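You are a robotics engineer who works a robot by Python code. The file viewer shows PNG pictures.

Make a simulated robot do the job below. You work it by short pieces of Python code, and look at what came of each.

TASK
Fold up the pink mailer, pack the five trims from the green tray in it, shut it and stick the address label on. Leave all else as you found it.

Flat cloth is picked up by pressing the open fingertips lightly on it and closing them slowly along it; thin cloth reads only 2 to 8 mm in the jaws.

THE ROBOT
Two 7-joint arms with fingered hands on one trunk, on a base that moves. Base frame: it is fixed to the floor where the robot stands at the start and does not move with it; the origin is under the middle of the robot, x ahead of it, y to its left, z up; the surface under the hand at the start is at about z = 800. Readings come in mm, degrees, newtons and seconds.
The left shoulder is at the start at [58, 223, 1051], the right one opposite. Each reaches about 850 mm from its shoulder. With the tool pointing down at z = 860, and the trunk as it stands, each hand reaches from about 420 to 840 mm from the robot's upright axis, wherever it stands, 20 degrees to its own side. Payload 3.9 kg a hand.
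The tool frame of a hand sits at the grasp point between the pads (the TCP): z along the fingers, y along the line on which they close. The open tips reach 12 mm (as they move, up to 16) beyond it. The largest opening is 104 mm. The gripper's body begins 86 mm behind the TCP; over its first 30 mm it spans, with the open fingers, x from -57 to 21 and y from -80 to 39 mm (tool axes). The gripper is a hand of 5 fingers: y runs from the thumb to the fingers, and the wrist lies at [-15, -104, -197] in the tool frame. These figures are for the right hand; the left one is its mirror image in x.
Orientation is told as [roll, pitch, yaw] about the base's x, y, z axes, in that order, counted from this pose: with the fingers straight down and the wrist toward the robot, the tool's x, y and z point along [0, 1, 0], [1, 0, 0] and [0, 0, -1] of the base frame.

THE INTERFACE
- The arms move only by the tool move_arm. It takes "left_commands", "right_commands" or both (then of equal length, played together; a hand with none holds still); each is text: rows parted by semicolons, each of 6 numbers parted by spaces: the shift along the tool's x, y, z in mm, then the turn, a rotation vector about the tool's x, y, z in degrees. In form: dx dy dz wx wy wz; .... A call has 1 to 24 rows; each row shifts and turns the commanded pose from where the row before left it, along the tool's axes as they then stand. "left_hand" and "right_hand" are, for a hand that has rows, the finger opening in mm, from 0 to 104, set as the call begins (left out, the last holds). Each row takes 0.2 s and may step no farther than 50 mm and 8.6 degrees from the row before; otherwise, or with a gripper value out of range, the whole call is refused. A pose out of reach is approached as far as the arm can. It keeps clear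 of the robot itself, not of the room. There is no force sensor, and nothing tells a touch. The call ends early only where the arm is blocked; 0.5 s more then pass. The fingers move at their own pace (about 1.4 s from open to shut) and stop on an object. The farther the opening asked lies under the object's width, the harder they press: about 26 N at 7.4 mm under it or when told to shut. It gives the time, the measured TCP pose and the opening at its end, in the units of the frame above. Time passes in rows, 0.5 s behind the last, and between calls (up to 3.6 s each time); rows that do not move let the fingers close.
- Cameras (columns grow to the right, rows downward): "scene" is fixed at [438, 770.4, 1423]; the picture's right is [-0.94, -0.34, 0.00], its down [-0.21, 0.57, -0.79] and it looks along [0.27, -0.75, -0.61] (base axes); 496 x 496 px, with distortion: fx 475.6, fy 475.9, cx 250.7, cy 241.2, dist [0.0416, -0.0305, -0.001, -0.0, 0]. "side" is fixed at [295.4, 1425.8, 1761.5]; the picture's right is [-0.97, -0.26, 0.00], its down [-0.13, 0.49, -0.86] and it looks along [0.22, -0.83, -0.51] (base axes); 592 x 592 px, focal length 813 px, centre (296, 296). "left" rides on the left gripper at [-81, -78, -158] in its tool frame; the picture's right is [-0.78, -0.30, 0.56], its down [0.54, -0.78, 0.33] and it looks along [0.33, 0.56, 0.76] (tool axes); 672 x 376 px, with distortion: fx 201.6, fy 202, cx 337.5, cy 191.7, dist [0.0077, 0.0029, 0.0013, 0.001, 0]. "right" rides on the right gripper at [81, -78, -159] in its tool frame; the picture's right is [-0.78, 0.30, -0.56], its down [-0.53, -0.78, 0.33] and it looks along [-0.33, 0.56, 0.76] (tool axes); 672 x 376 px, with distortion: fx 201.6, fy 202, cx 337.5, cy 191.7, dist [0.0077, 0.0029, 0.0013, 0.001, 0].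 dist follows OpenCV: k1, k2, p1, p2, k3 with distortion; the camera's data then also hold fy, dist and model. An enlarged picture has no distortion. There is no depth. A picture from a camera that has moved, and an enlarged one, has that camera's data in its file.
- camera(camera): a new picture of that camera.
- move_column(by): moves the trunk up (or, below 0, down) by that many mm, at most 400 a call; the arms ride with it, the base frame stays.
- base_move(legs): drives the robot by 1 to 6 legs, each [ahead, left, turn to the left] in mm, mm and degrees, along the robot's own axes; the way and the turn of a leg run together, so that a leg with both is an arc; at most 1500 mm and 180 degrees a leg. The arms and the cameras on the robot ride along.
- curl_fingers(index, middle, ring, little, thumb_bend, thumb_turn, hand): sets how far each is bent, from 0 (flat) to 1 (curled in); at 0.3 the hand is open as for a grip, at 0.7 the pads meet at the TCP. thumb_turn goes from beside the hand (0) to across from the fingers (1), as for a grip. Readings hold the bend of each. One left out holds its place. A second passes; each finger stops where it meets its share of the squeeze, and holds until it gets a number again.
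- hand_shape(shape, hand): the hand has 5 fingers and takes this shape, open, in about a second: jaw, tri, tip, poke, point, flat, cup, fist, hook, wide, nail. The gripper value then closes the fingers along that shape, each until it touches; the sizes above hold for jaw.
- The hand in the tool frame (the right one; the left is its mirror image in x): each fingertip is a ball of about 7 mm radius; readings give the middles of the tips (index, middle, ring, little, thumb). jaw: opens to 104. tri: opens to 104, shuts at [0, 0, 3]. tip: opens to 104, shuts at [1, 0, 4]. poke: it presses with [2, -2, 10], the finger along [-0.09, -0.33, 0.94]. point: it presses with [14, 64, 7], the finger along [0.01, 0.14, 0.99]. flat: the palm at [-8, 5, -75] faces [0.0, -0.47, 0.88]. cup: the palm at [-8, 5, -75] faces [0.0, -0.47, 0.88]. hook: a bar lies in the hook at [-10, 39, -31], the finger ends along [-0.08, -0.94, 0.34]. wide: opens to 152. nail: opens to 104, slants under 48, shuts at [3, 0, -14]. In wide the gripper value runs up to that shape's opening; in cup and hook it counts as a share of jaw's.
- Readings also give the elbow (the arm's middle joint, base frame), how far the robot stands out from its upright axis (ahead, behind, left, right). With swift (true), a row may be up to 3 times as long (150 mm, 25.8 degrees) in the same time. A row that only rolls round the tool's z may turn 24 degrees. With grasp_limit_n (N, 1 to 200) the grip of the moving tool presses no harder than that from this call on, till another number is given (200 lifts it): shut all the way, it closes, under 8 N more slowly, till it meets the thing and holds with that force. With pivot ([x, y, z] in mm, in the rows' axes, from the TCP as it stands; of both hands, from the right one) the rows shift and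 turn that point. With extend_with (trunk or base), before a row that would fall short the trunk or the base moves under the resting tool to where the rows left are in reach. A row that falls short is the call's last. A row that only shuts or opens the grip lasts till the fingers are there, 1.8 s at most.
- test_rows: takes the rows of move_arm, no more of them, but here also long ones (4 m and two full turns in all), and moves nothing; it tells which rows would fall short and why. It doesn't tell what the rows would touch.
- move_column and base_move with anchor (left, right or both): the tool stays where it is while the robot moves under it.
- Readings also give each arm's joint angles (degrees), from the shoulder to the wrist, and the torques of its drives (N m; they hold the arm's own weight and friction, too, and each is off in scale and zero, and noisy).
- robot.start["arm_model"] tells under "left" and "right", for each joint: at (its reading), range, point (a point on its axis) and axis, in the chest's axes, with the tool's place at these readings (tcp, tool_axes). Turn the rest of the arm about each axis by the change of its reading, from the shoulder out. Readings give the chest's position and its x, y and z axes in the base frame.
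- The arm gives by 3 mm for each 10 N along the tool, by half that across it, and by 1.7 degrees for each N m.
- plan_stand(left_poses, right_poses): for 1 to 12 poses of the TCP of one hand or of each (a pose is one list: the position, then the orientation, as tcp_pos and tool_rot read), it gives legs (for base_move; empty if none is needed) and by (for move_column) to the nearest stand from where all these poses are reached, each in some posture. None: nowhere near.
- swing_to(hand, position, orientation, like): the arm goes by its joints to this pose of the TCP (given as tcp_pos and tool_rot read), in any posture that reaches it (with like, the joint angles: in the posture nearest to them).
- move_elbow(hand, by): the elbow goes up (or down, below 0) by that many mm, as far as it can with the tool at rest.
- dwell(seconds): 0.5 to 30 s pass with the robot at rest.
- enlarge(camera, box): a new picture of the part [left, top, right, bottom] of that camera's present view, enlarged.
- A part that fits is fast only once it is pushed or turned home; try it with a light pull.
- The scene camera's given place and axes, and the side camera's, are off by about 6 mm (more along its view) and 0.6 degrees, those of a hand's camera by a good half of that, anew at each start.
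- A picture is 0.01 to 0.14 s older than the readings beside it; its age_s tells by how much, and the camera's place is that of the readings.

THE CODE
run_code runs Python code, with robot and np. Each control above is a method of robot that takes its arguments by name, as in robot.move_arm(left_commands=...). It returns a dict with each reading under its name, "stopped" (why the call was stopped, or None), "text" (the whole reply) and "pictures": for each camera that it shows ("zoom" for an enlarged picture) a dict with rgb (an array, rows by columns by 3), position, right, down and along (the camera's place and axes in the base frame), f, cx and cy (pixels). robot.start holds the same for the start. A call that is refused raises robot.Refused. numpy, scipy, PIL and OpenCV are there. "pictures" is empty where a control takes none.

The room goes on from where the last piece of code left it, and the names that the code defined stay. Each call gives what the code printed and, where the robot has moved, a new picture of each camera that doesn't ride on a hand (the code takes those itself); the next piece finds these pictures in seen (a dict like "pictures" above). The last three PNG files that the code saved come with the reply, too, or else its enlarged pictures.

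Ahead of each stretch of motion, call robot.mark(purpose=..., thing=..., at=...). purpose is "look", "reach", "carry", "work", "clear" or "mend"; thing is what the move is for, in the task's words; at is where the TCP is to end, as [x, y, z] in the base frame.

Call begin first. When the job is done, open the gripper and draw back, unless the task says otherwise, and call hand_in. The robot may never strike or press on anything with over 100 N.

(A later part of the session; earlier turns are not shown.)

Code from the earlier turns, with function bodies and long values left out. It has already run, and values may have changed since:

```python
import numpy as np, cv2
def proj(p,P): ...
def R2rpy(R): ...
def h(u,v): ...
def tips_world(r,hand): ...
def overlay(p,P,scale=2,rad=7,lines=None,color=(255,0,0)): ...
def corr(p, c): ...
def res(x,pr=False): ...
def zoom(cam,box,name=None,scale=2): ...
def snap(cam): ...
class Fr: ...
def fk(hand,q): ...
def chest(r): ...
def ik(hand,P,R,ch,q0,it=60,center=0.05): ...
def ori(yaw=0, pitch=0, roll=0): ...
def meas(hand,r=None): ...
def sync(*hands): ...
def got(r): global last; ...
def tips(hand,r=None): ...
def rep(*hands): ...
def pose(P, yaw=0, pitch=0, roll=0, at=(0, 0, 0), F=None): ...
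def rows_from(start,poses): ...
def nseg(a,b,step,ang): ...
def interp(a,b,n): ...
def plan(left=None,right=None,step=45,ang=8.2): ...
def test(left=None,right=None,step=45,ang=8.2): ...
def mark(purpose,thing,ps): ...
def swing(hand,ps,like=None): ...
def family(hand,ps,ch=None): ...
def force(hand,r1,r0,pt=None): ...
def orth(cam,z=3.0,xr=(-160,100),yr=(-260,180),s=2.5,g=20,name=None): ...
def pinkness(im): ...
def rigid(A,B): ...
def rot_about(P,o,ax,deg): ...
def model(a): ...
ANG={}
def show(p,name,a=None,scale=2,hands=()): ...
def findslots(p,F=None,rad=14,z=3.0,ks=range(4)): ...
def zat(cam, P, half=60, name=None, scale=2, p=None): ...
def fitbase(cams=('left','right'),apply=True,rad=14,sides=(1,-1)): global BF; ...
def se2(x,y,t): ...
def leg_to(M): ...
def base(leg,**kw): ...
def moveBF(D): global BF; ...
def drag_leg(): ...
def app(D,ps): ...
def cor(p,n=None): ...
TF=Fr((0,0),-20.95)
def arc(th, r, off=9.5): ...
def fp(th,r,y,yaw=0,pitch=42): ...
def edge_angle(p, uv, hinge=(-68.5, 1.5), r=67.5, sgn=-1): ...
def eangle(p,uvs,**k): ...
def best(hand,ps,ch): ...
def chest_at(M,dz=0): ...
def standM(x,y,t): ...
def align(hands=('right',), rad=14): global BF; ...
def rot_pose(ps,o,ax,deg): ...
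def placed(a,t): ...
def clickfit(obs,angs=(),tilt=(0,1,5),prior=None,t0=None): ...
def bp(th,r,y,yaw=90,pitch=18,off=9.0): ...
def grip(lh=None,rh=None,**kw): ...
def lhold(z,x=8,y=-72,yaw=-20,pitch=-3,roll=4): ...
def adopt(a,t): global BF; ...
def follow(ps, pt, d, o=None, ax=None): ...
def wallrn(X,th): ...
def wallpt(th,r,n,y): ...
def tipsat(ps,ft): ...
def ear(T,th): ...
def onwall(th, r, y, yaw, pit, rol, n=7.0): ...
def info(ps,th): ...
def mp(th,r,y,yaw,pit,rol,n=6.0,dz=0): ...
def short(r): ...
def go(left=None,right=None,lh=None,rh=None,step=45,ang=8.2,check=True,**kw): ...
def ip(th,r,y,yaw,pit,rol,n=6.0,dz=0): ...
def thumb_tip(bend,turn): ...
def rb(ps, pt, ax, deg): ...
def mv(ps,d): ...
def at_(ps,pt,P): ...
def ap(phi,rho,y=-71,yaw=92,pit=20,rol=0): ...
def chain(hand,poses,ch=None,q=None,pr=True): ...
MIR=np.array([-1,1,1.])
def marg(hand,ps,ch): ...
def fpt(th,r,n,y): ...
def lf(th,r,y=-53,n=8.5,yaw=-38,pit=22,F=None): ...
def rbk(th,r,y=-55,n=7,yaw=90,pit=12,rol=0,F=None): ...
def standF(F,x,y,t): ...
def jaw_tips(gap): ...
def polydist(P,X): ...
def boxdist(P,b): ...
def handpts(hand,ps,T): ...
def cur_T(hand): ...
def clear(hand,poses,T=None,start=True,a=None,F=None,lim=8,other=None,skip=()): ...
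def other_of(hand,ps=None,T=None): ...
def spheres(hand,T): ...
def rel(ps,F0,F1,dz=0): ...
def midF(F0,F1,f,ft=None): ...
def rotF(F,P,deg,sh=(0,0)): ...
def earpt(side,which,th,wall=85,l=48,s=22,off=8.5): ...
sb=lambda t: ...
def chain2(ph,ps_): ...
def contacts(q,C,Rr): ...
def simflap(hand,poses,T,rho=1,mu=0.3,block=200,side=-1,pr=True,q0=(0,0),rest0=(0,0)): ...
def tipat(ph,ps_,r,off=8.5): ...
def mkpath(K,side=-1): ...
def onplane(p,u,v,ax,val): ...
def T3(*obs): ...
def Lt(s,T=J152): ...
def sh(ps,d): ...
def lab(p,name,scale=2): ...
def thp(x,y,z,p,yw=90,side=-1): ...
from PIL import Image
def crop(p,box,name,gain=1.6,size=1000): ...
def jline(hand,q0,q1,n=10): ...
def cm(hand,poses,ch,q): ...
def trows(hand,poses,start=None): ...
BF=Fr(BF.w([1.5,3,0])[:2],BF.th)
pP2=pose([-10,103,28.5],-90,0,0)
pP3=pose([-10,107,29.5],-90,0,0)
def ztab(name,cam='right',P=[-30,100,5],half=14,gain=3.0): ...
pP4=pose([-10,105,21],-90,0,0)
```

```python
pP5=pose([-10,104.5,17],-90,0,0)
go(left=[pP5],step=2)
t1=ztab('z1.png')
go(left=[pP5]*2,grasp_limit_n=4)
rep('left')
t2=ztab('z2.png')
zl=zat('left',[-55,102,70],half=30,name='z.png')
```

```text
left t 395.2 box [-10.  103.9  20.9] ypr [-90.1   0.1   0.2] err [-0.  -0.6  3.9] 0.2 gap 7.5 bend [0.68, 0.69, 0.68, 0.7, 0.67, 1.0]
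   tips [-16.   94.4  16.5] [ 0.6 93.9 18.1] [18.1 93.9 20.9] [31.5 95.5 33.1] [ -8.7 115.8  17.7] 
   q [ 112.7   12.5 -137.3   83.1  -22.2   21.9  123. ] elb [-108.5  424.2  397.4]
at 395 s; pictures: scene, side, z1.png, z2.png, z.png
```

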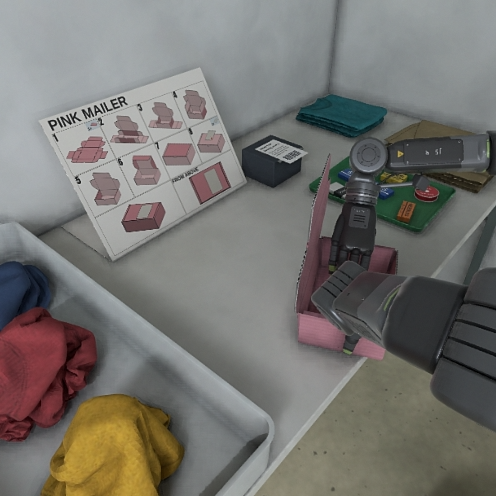

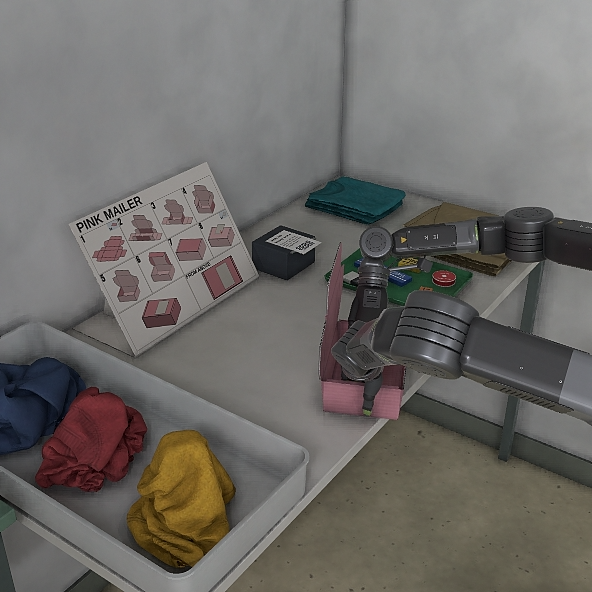

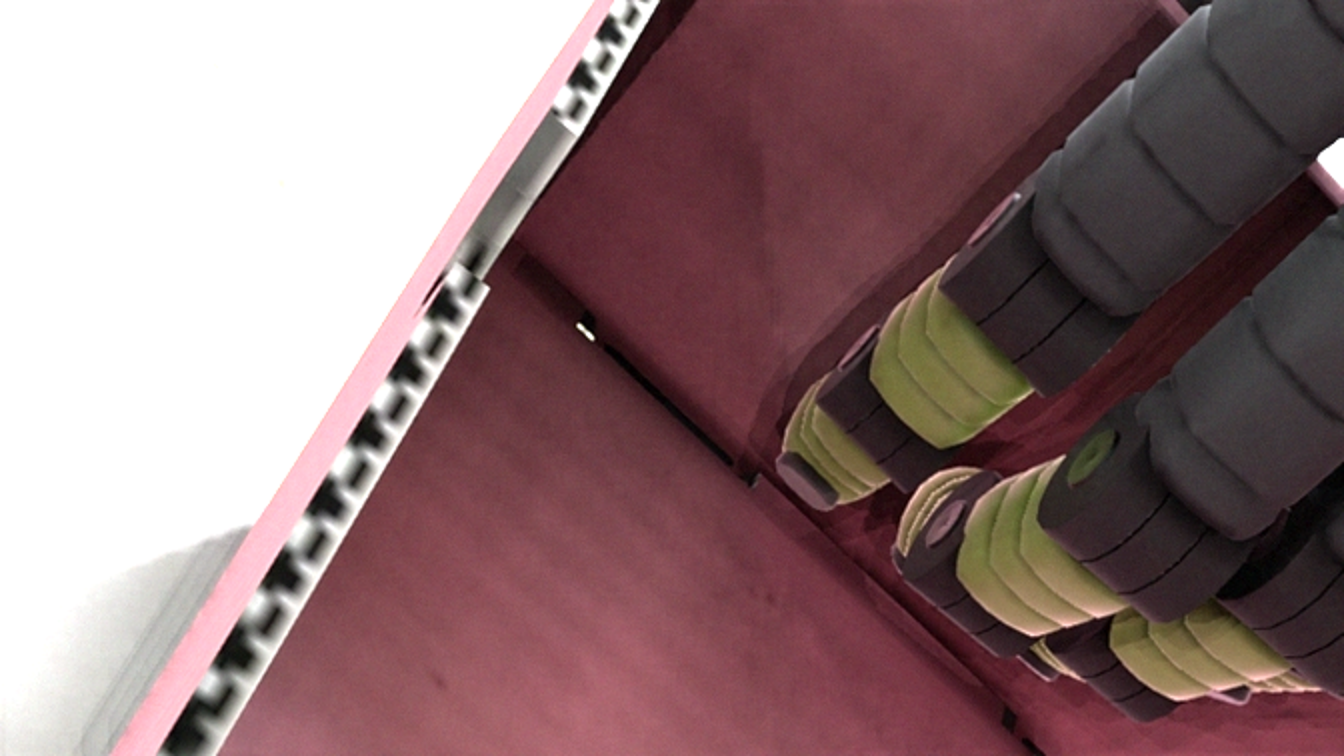

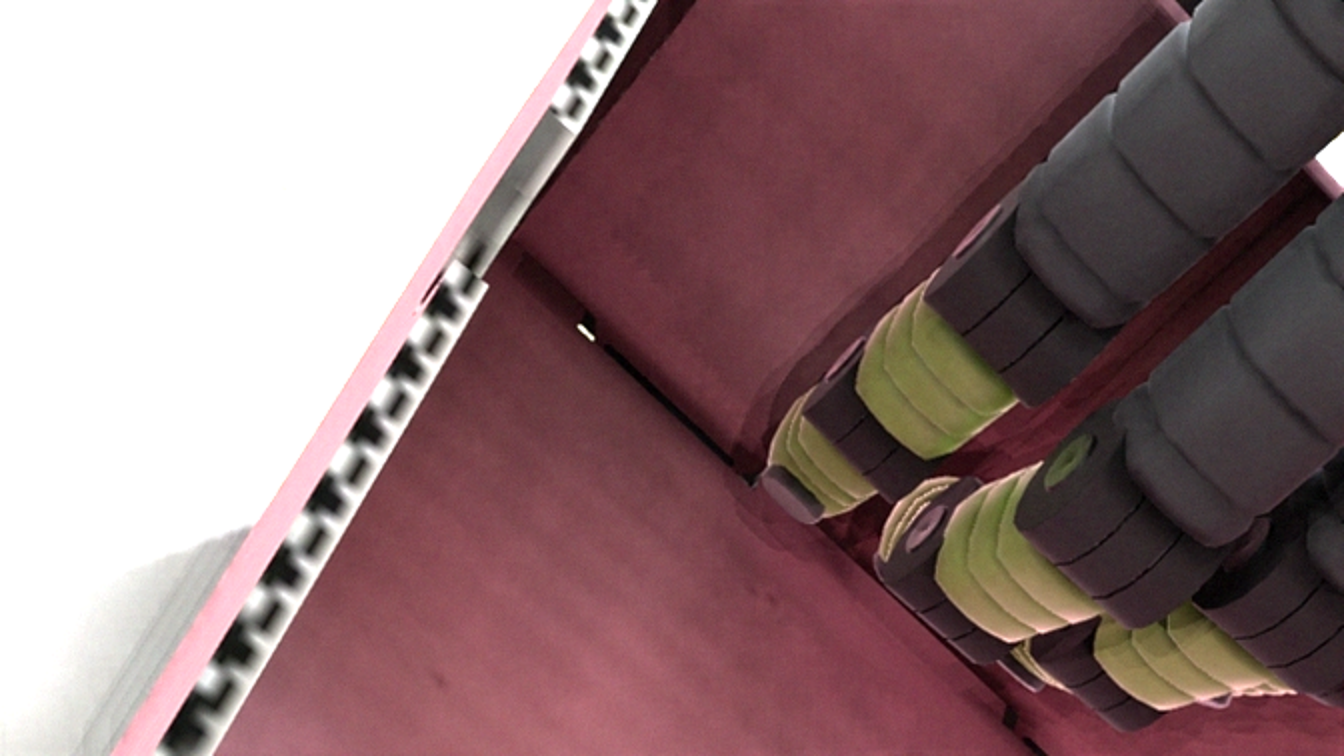

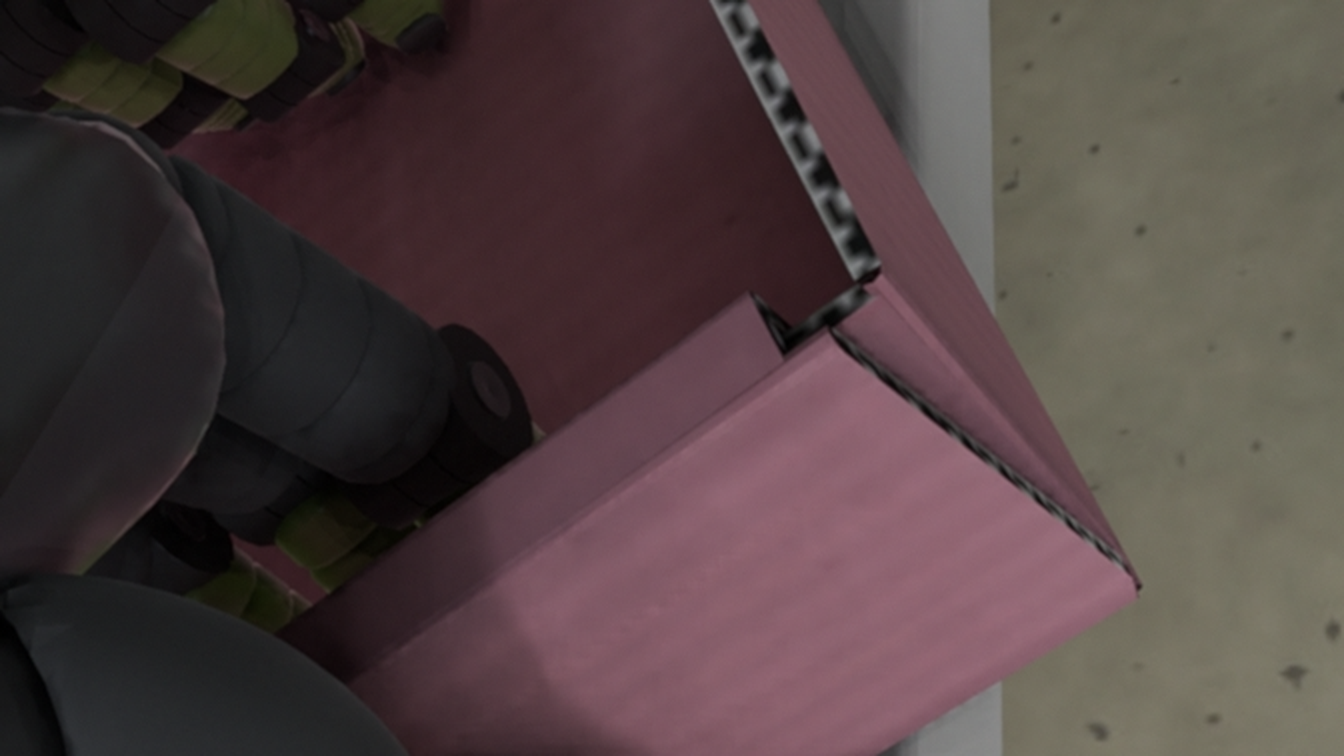

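```python
pP6=pose([-10,103.5,22],-90,0,0)
go(left=[pP6]*2,lh=26,grasp_limit_n=200)
rep('left')
t2=ztab('z2.png')
zl=zat('left',[-55,102,70],half=30,name='z.png')
```

```text
left t 396.1 box [-10.4 103.8  22.8] ypr [-90.   -0.2   0. ] err [-0.4  0.3  0.8] 0.2 gap 18.9 bend [0.62, 0.63, 0.62, 0.64, 0.62, 1.0]
   tips [-15.9  86.9  18.5] [ 0.6 86.4 20.7] [17.7 86.  22.7] [31.6 86.9 35.4] [ -9.2 121.9  20. ] 
   q [ 112.9   12.4 -137.3   83.1  -22.1   22.2  123.2] elb [-108.   425.4  401.3]
at 396 s; pictures: scene, side, z2.png, z.png
```

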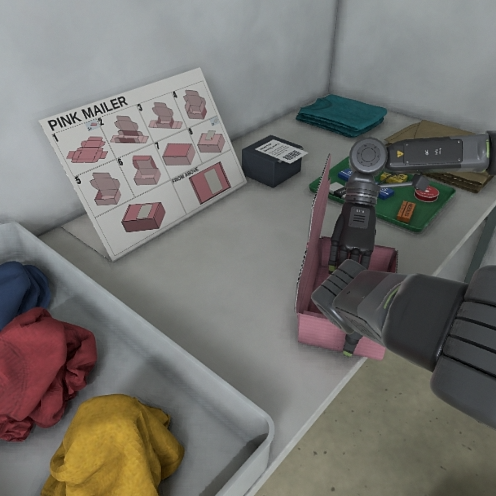

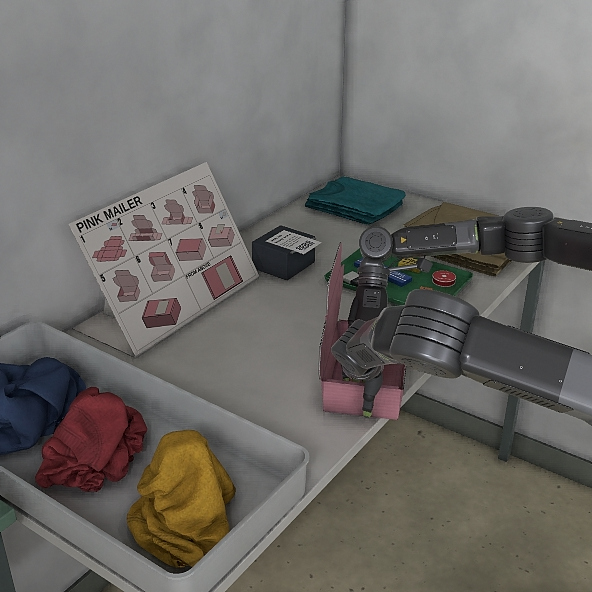

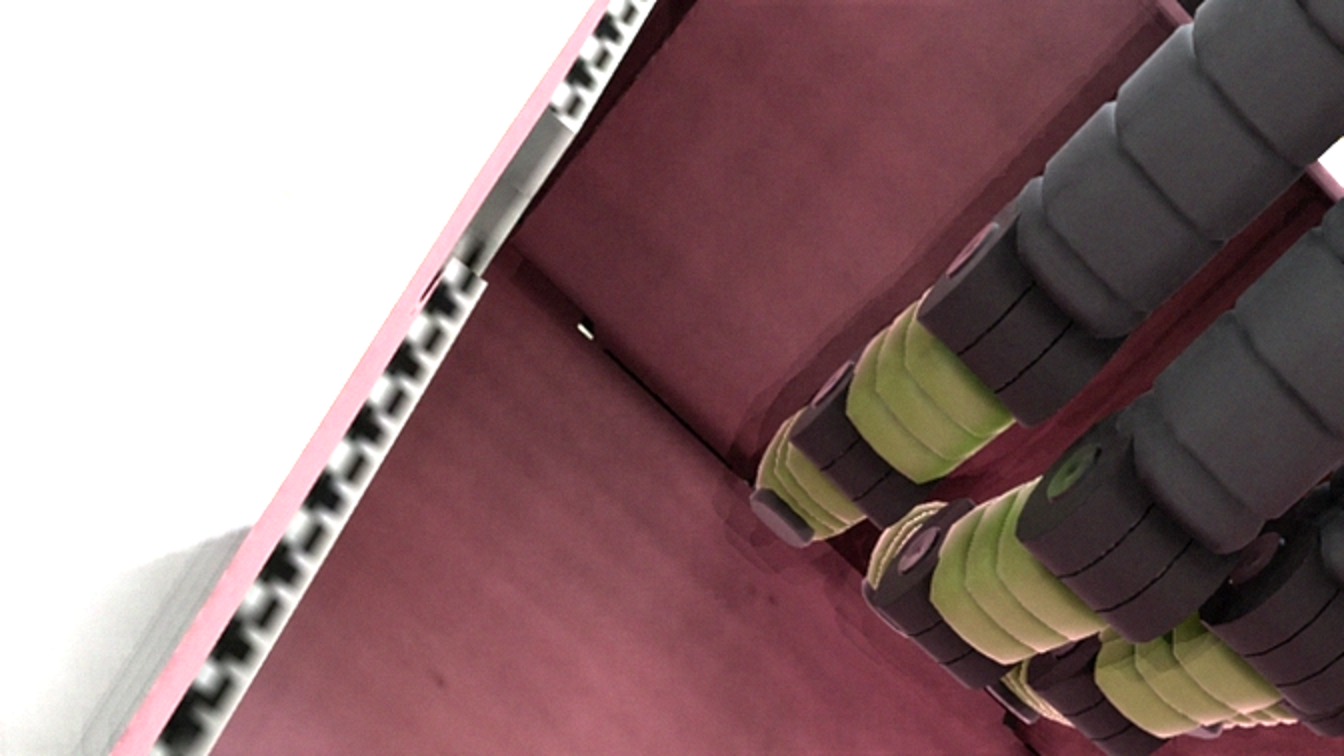

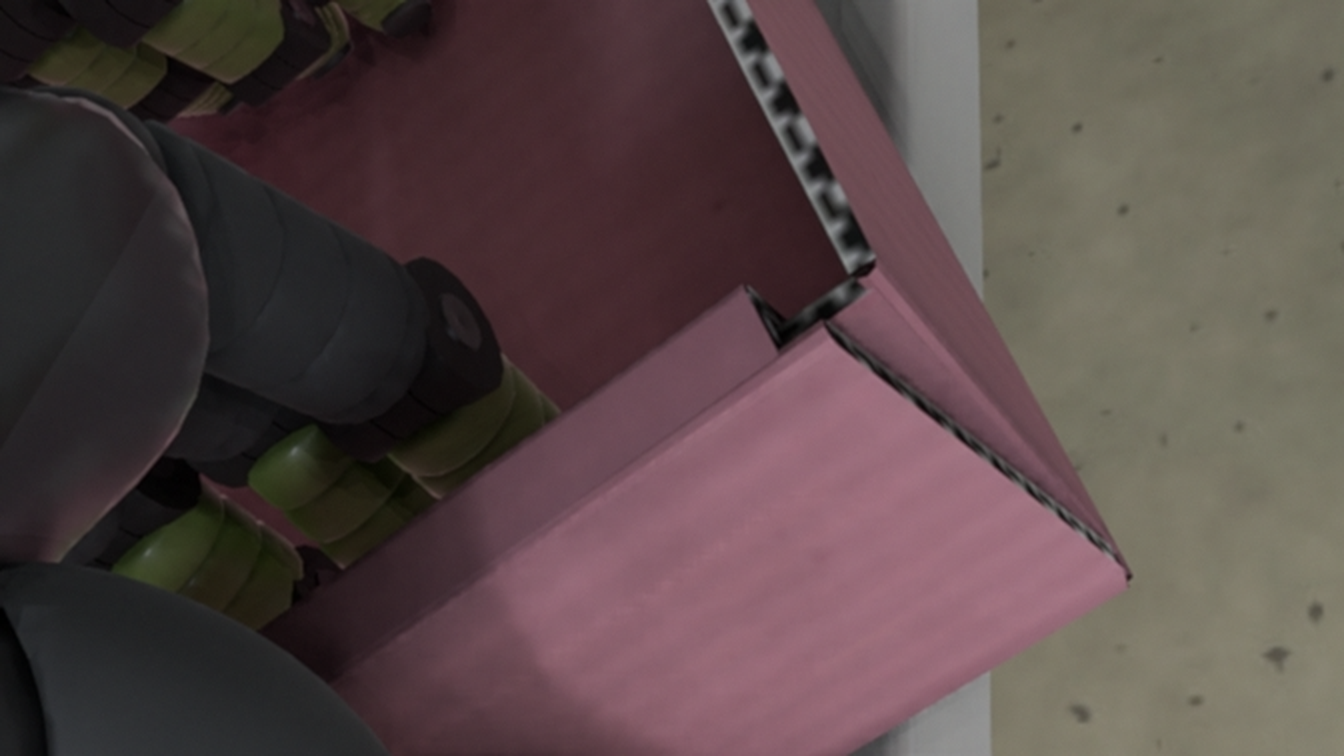

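```python
MT26=(jaw_tips(26)[0]+jaw_tips(26)[1])/2*MIR
pU=pose([-10,103.5,89],-90,0,0)
pT=pose([-8,101,88],-90,28,0,at=MT26)
pT0=pose([-8,95,94],-90,18,0,at=MT26)
clear('left',[pU,pT0,pT],T=26,lim=12,other=other_of('right'))
mark('reach','pink mailer: top of the left wall',pT)
go(left=[pU,pT0,pT],step=25)
rep('left')
zl=zat('left',[-25,102,76],half=40,name='z.png')
zr=zat('right',[-20,102,76],half=40,name='z3.png')
```

```text
l 0 [-10. 104.  89.] {'eFL': (1, 'thumb'), 'eBL': (9, 'thumb')}
  l 1 [-10. 116.  92.] {}
  l 2 [-11. 121.  82.] {}
left t 398.5 box [-11.7 122.   81.4] ypr [-90.1  27.9   0.2] err [-1.2  0.8 -0.7] 0.2 gap 25.5 bend [0.6, 0.6, 0.6, 0.6, 0.6, 1.0]
   tips [-18.7 102.3  87.2] [ -0.1 102.7  87.2] [ 16.7 103.6  91.5] [ 30.8 107.4 102.5] [-11.9 138.7  68.9] 
   q [  96.1   38.3 -110.7   93.2  -18.5   20.7   99.3] elb [-122.2  560.1  312.1]
at 398 s; pictures: scene, side, z.png, z3.png
```

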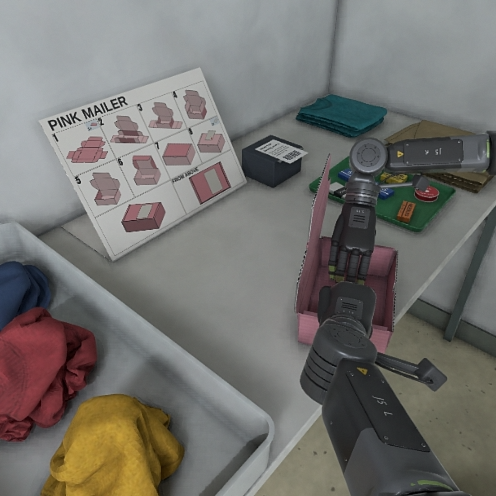

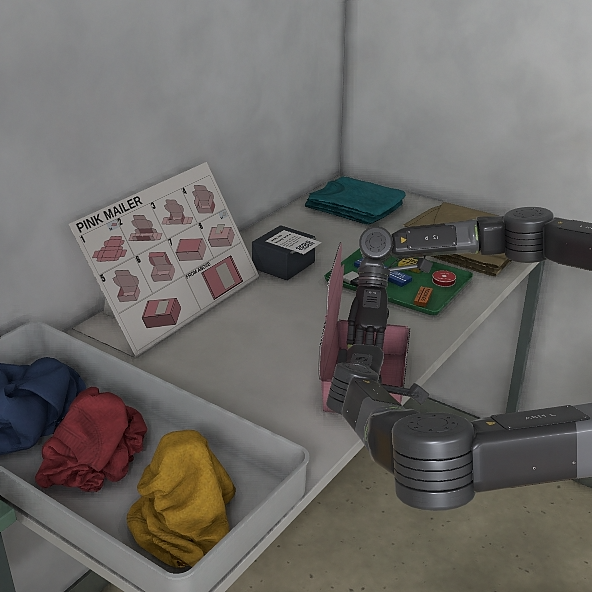

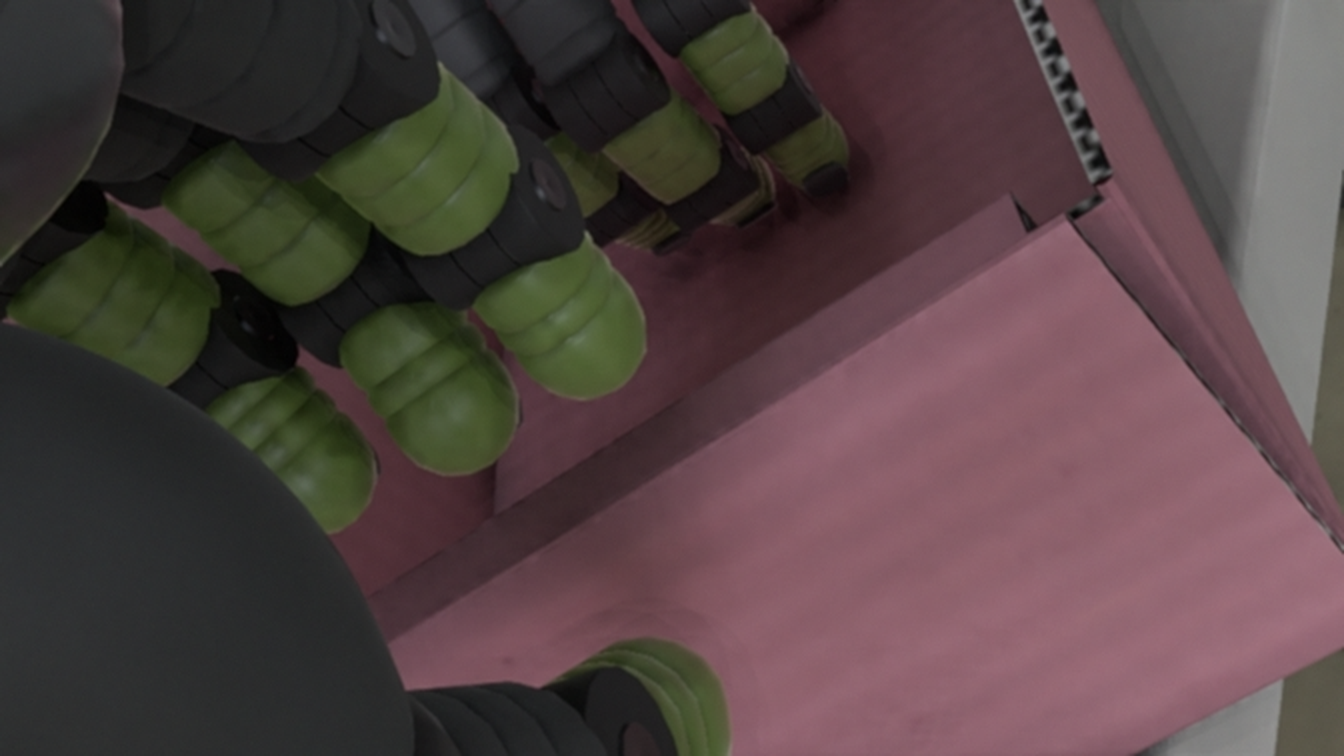

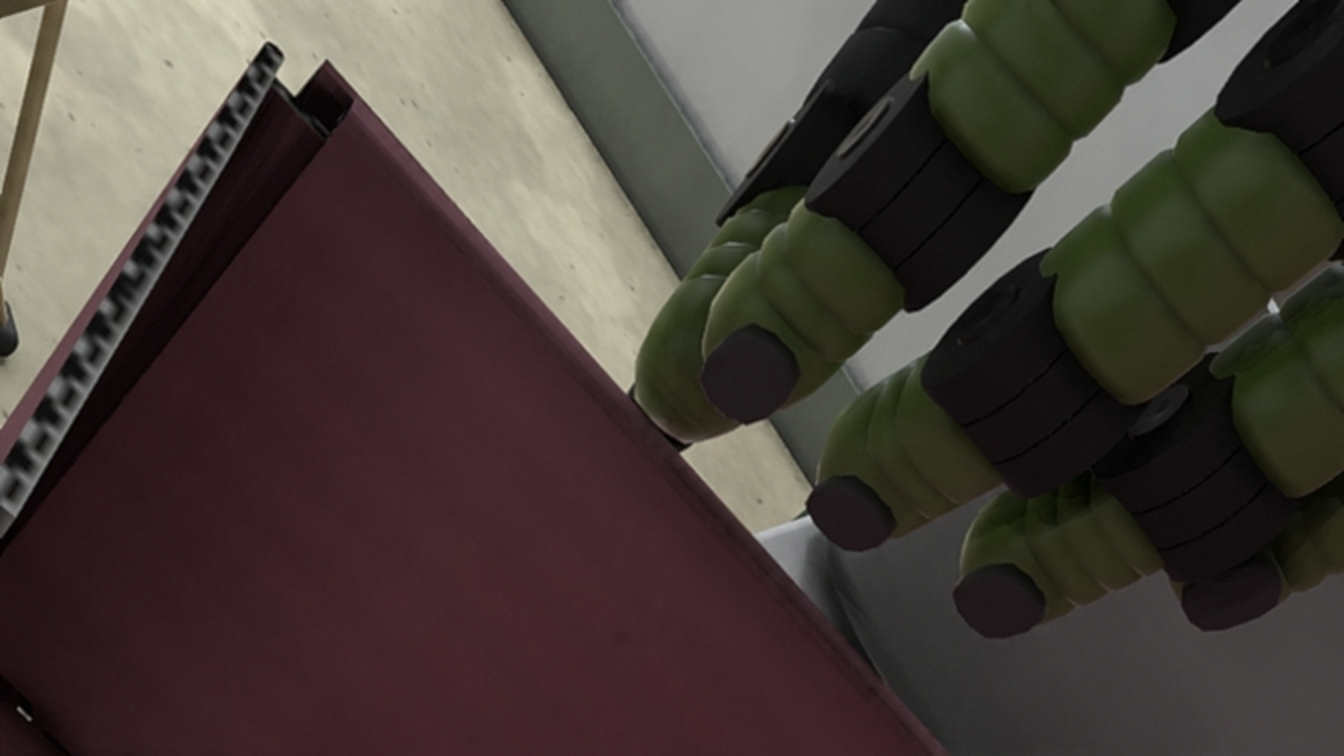

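```python
print('index',T3((zl,585,337),(zr,765,352)),'middle',T3((zl,455,412),(zr,875,480)))
print('S2',T3((zl,1012,194),(zr,352,98)),'outer',T3((zl,1068,219),(zr,327,62)))
print(proj(zl,tips('left')[:2])*2,proj(zr,tips('left')[:2])*2)
print(onplane(zl,372,598,2,73),onplane(zl,1012,194,2,73),onplane(zl,700,388,2,73))
```

```text
index (array([-18.3,  97.1,  84.4]), [0.5, 0.5]) middle (array([-1.1, 96.9, 84.9]), [0.2, 0.2])
S2 (array([-63.2,  98.3,  72.1]), [1.3, 1.3]) outer (array([-66.9, 104.6,  70.3]), [1.6, 1.6])
[[565.8 348.7]
 [431.2 438. ]] [[786.2 303.6]
 [908.5 443.1]]
[ 21.7 101.4  73. ] [-64.8 100.2  73. ] [-25.5 100.3  73. ]
at 398 s; pictures: none, as the robot has not moved
```

```python
pT1=sh(pT,[0,2.5,-4]); pT2=sh(pT,[0,2.5,-24])
mark('work','pink mailer: press the left wall top down',pT2)
go(left=[pT1,pT2],step=4)
rep('left')
t2=ztab('z2.png')
zl=zat('left',[-25,102,76],half=40,name='z.png')
zr=zat('right',[-20,102,76],half=40,name='z3.png')
```

```text
left t 400.4 box [-11.3 125.4  71.5] ypr [-90.6  29.3   0.9] err [-0.8  1.8 13.4] 1.5 gap 27.4 bend [0.59, 0.59, 0.6, 0.6, 0.6, 1.0]
   tips [-17.3 104.8  78.1] [ -0.7 104.8  80.4] [ 16.9 107.3  82.4] [ 30.8 111.3  93.4] [-11.4 141.8  58.6] 
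   q [  92.3   38.9 -108.1   92.2  -18.4   21.2   96. ] elb [-121.6  566.2  297.5]
at 400 s; pictures: scene, side, z2.png, z.png, z3.png
```

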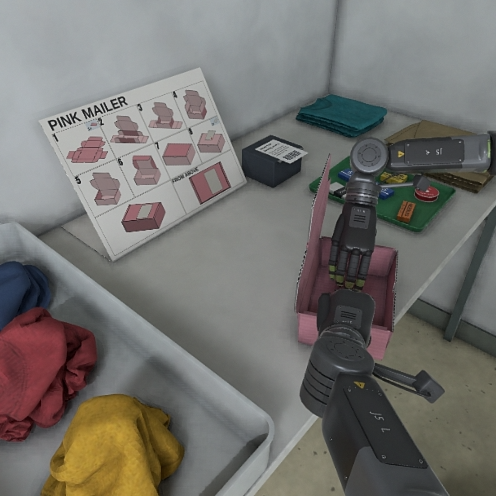

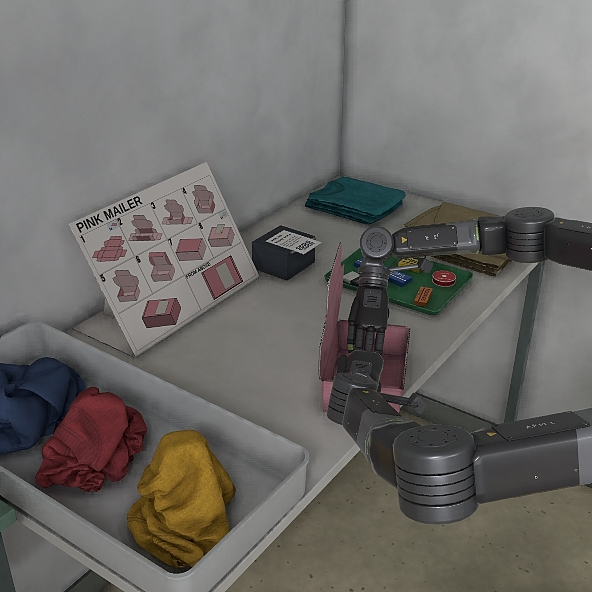

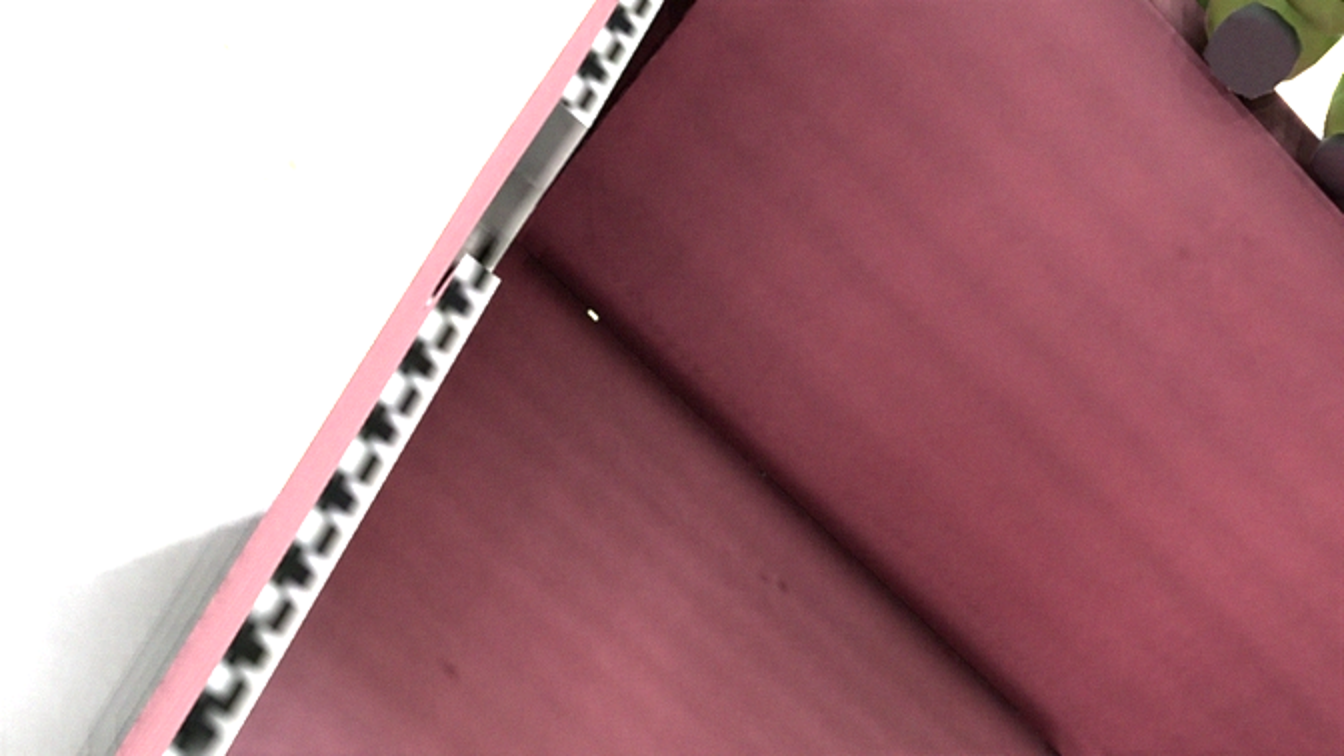

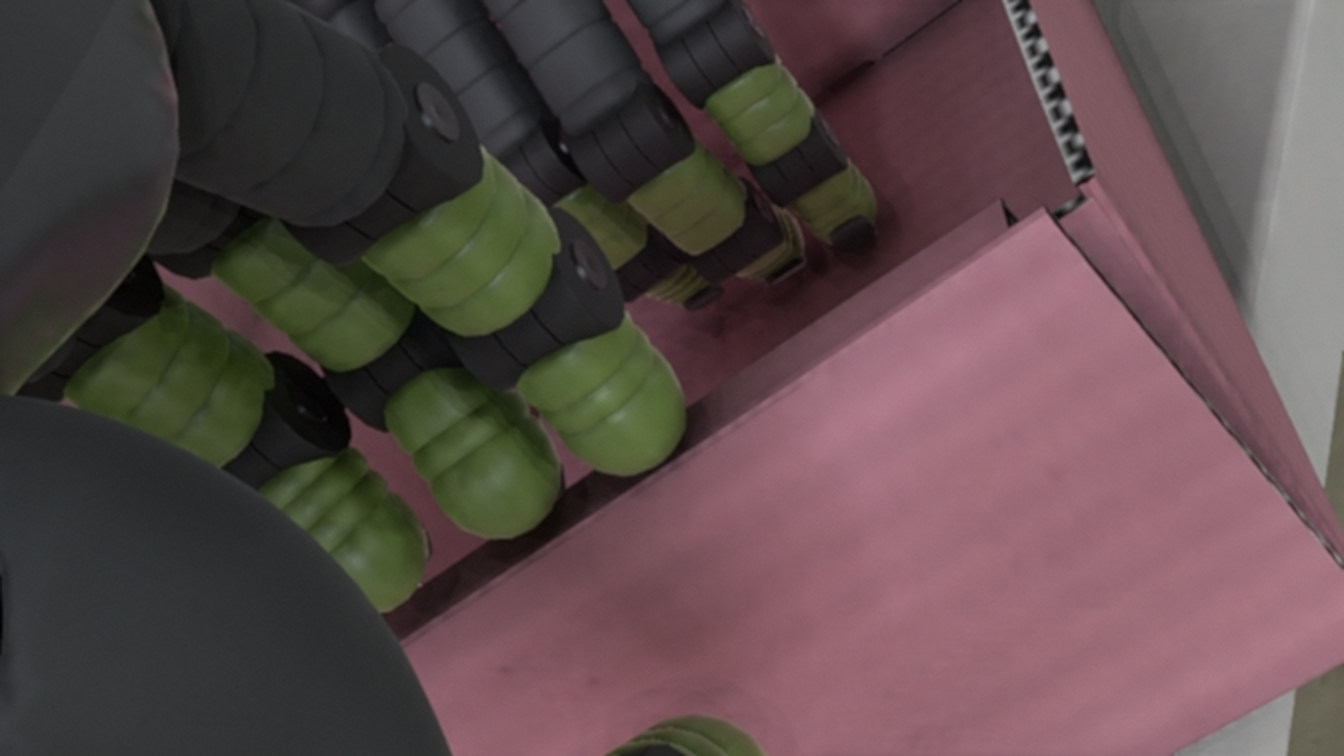

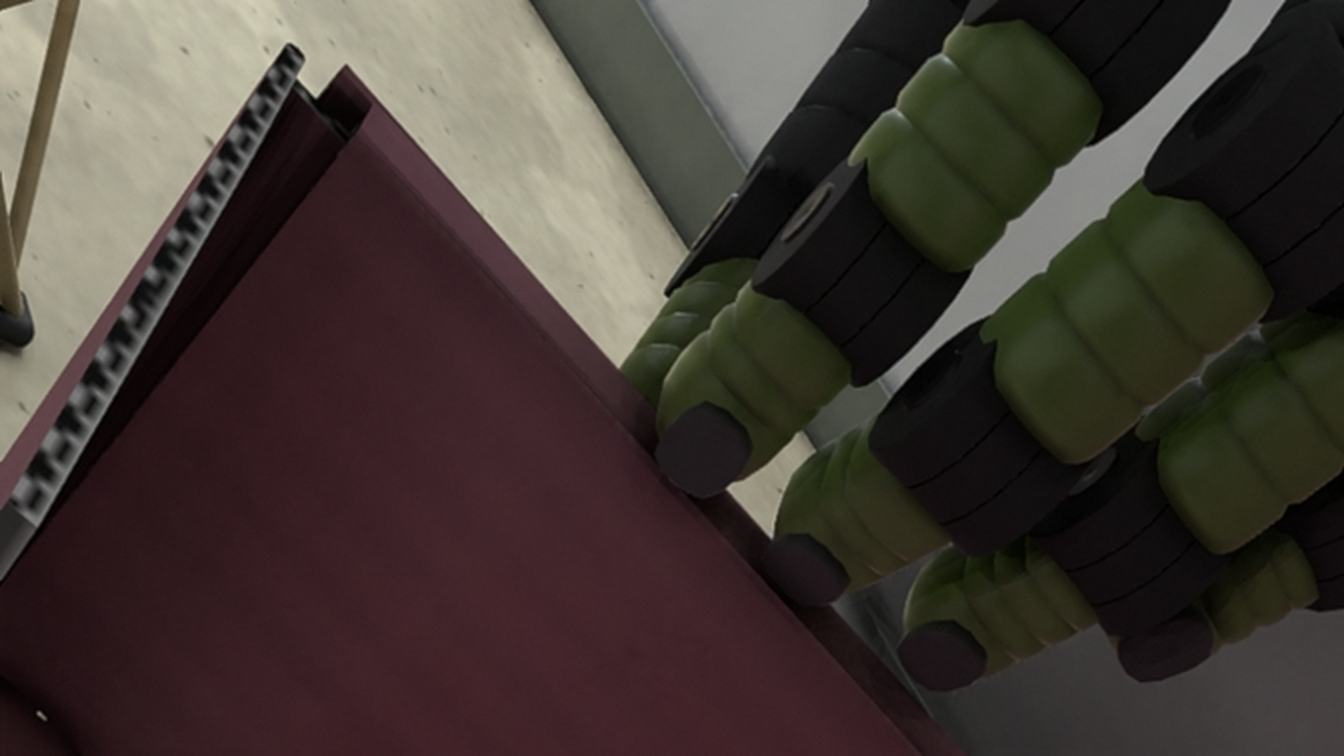

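```python
pU2=pose([-25,190,125],-88,35,0)
mark('clear','pink mailer: both side walls are locked',pU2)
go(left=[sh(pT,[0,2,6]),pU2],step=[8,35])
ANG.update(oL=90,iL=180,sL=90,eFL=90,eBL=90,F=85)
rep()
t2=ztab('z2.png')
zl=zat('left',[0,-60,10],half=75,name='z.png')
zr=zat('right',[-20,102,40],half=90,name='z3.png')
```

```text
left t 403.2 box [-27.2 190.9 126.1] ypr [-87.8  35.   -0.2] err [-2.2  0.9  1.1] 0.2 gap 26.2 bend [0.61, 0.6, 0.6, 0.6, 0.6, 1.0]
   tips [-32.3 172.  134.6] [-15.3 172.7 134.6] [  1.9 175.  138.3] [ 15.8 180.6 148.6] [-28.1 205.9 111.7] 
   q [  94.3   54.5 -104.6  104.2  -15.8   23.6   94.5] elb [-167.   639.9  306.1]
right t 403.2 box [ -2.1 -77.1  14.2] ypr [91.8  1.1 -0.5] err [ 1.7  3.5 12.2] 2.2 gap 60.6 bend [0.44, 0.48, 0.51, 0.51, 0.47, 1.0]
   tips [ -8.1 -36.5  10.7] [  8.5 -41.   11. ] [ 24.9 -43.5  12.9] [ 38.7 -41.9  27.3] [  -0.5 -114.6   10.7] 
   q [ 82.7  30.9 -85.   51.3 -59.   80.   89.2] elb [-285.3 -206.3  255. ]
at 403 s; pictures: scene, side, z2.png, z.png, z3.png
```

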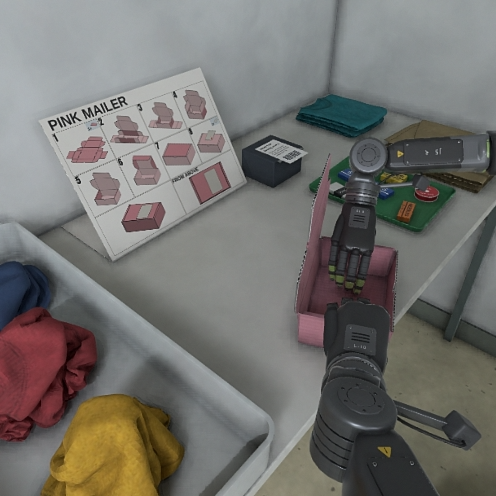

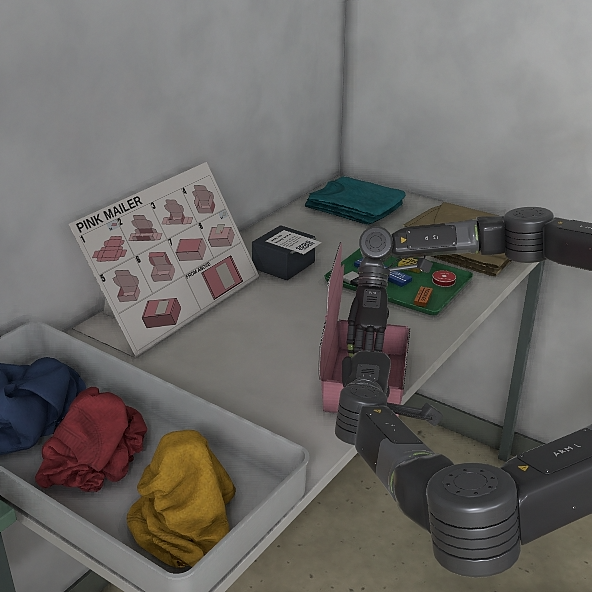

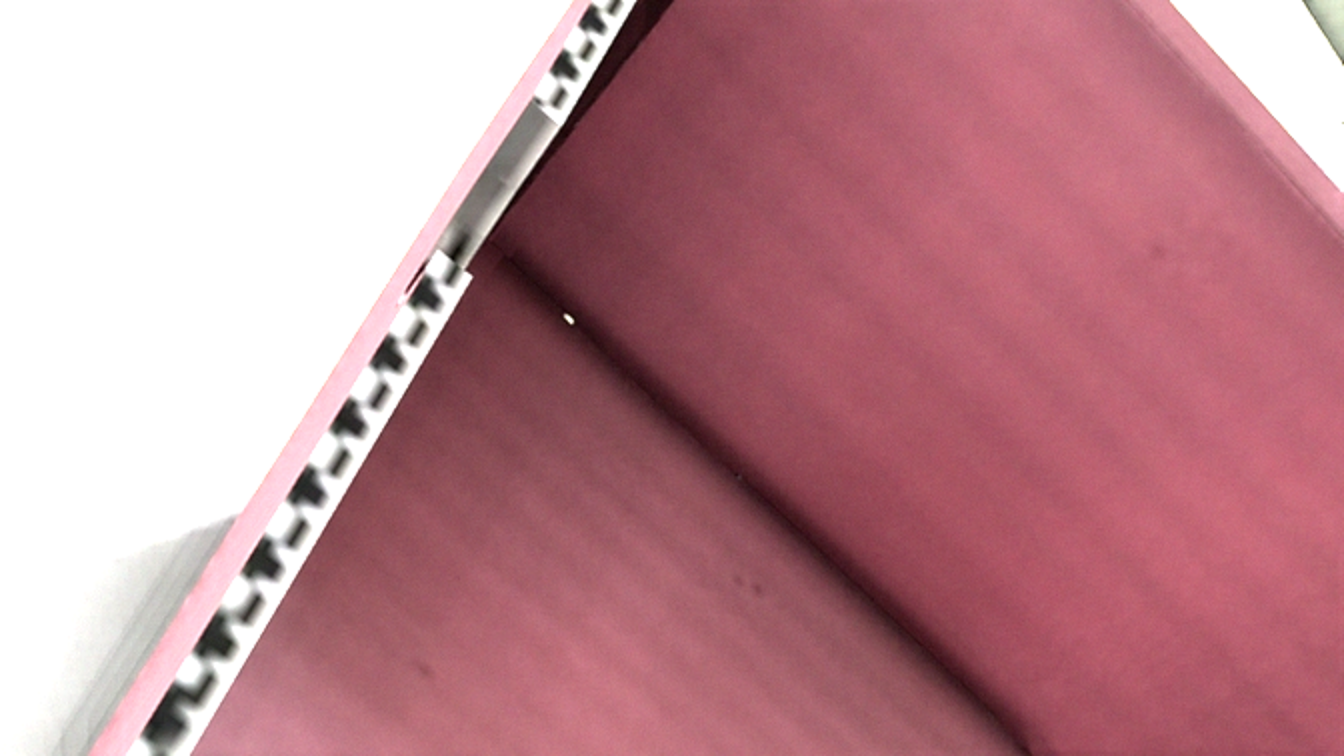

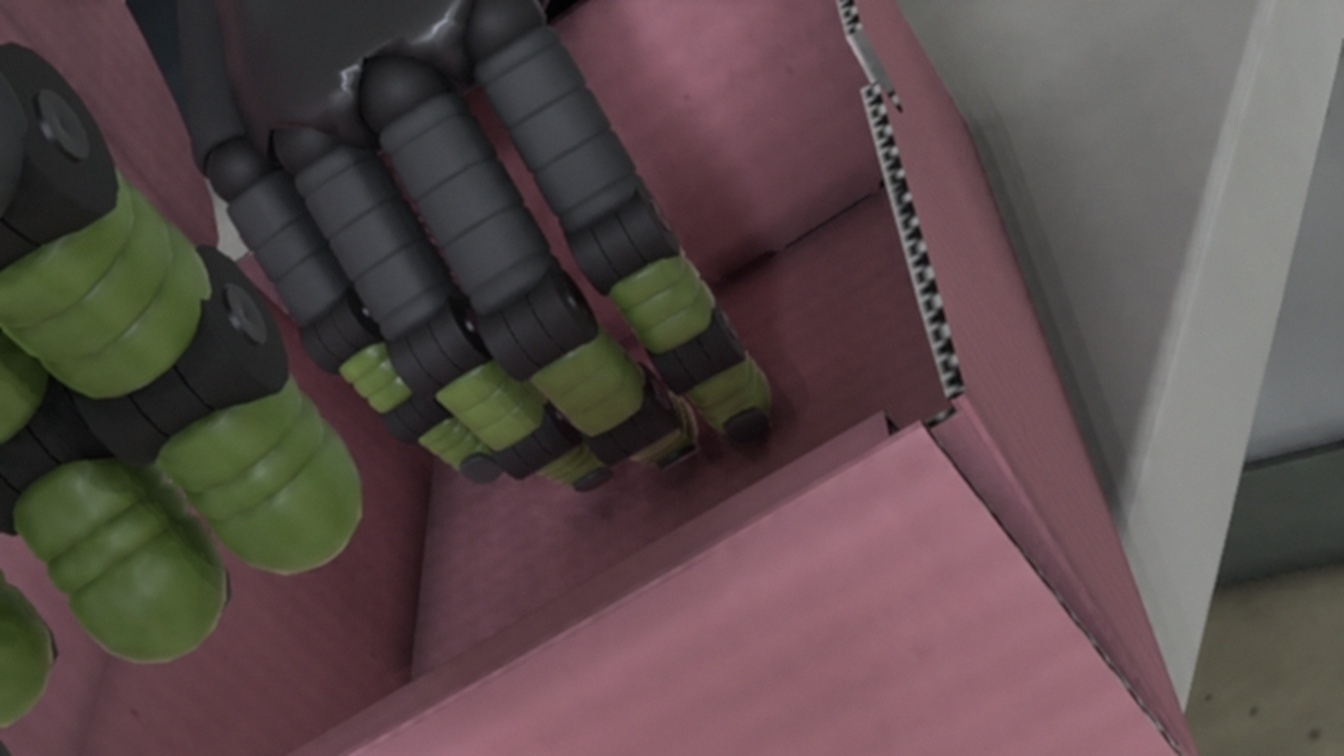

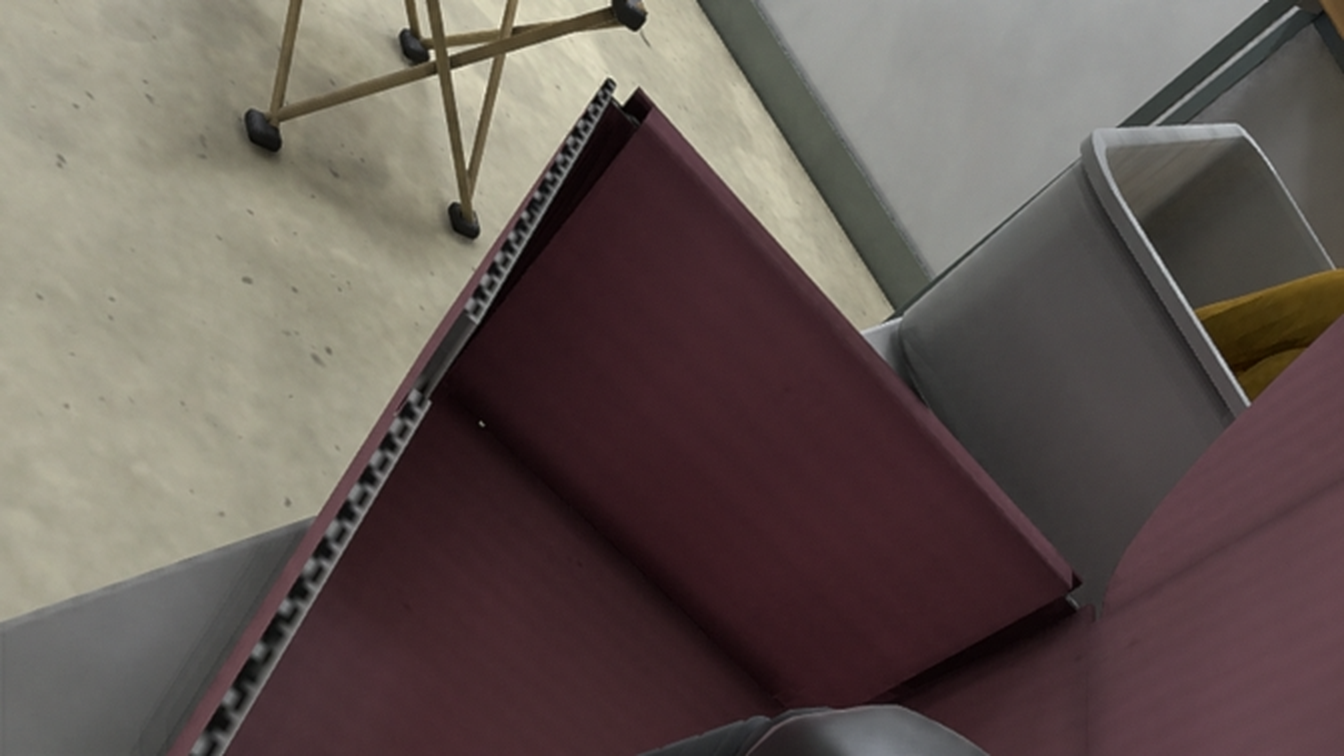

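```python
t3=ztab('z2.png',cam='left',P=[-35,-100,5],half=14,gain=2.2)
def zTF(cam,P,half,name): return zat(cam,BF.l(TF.w(P)),half=half,name=name)
ts=zTF('scene',[555,-115,10],170,'z.png'); td=zTF('side',[555,-115,10],170,'z3.png')
```

```text
at 403 s; pictures: z2.png, z.png, z3.png
```

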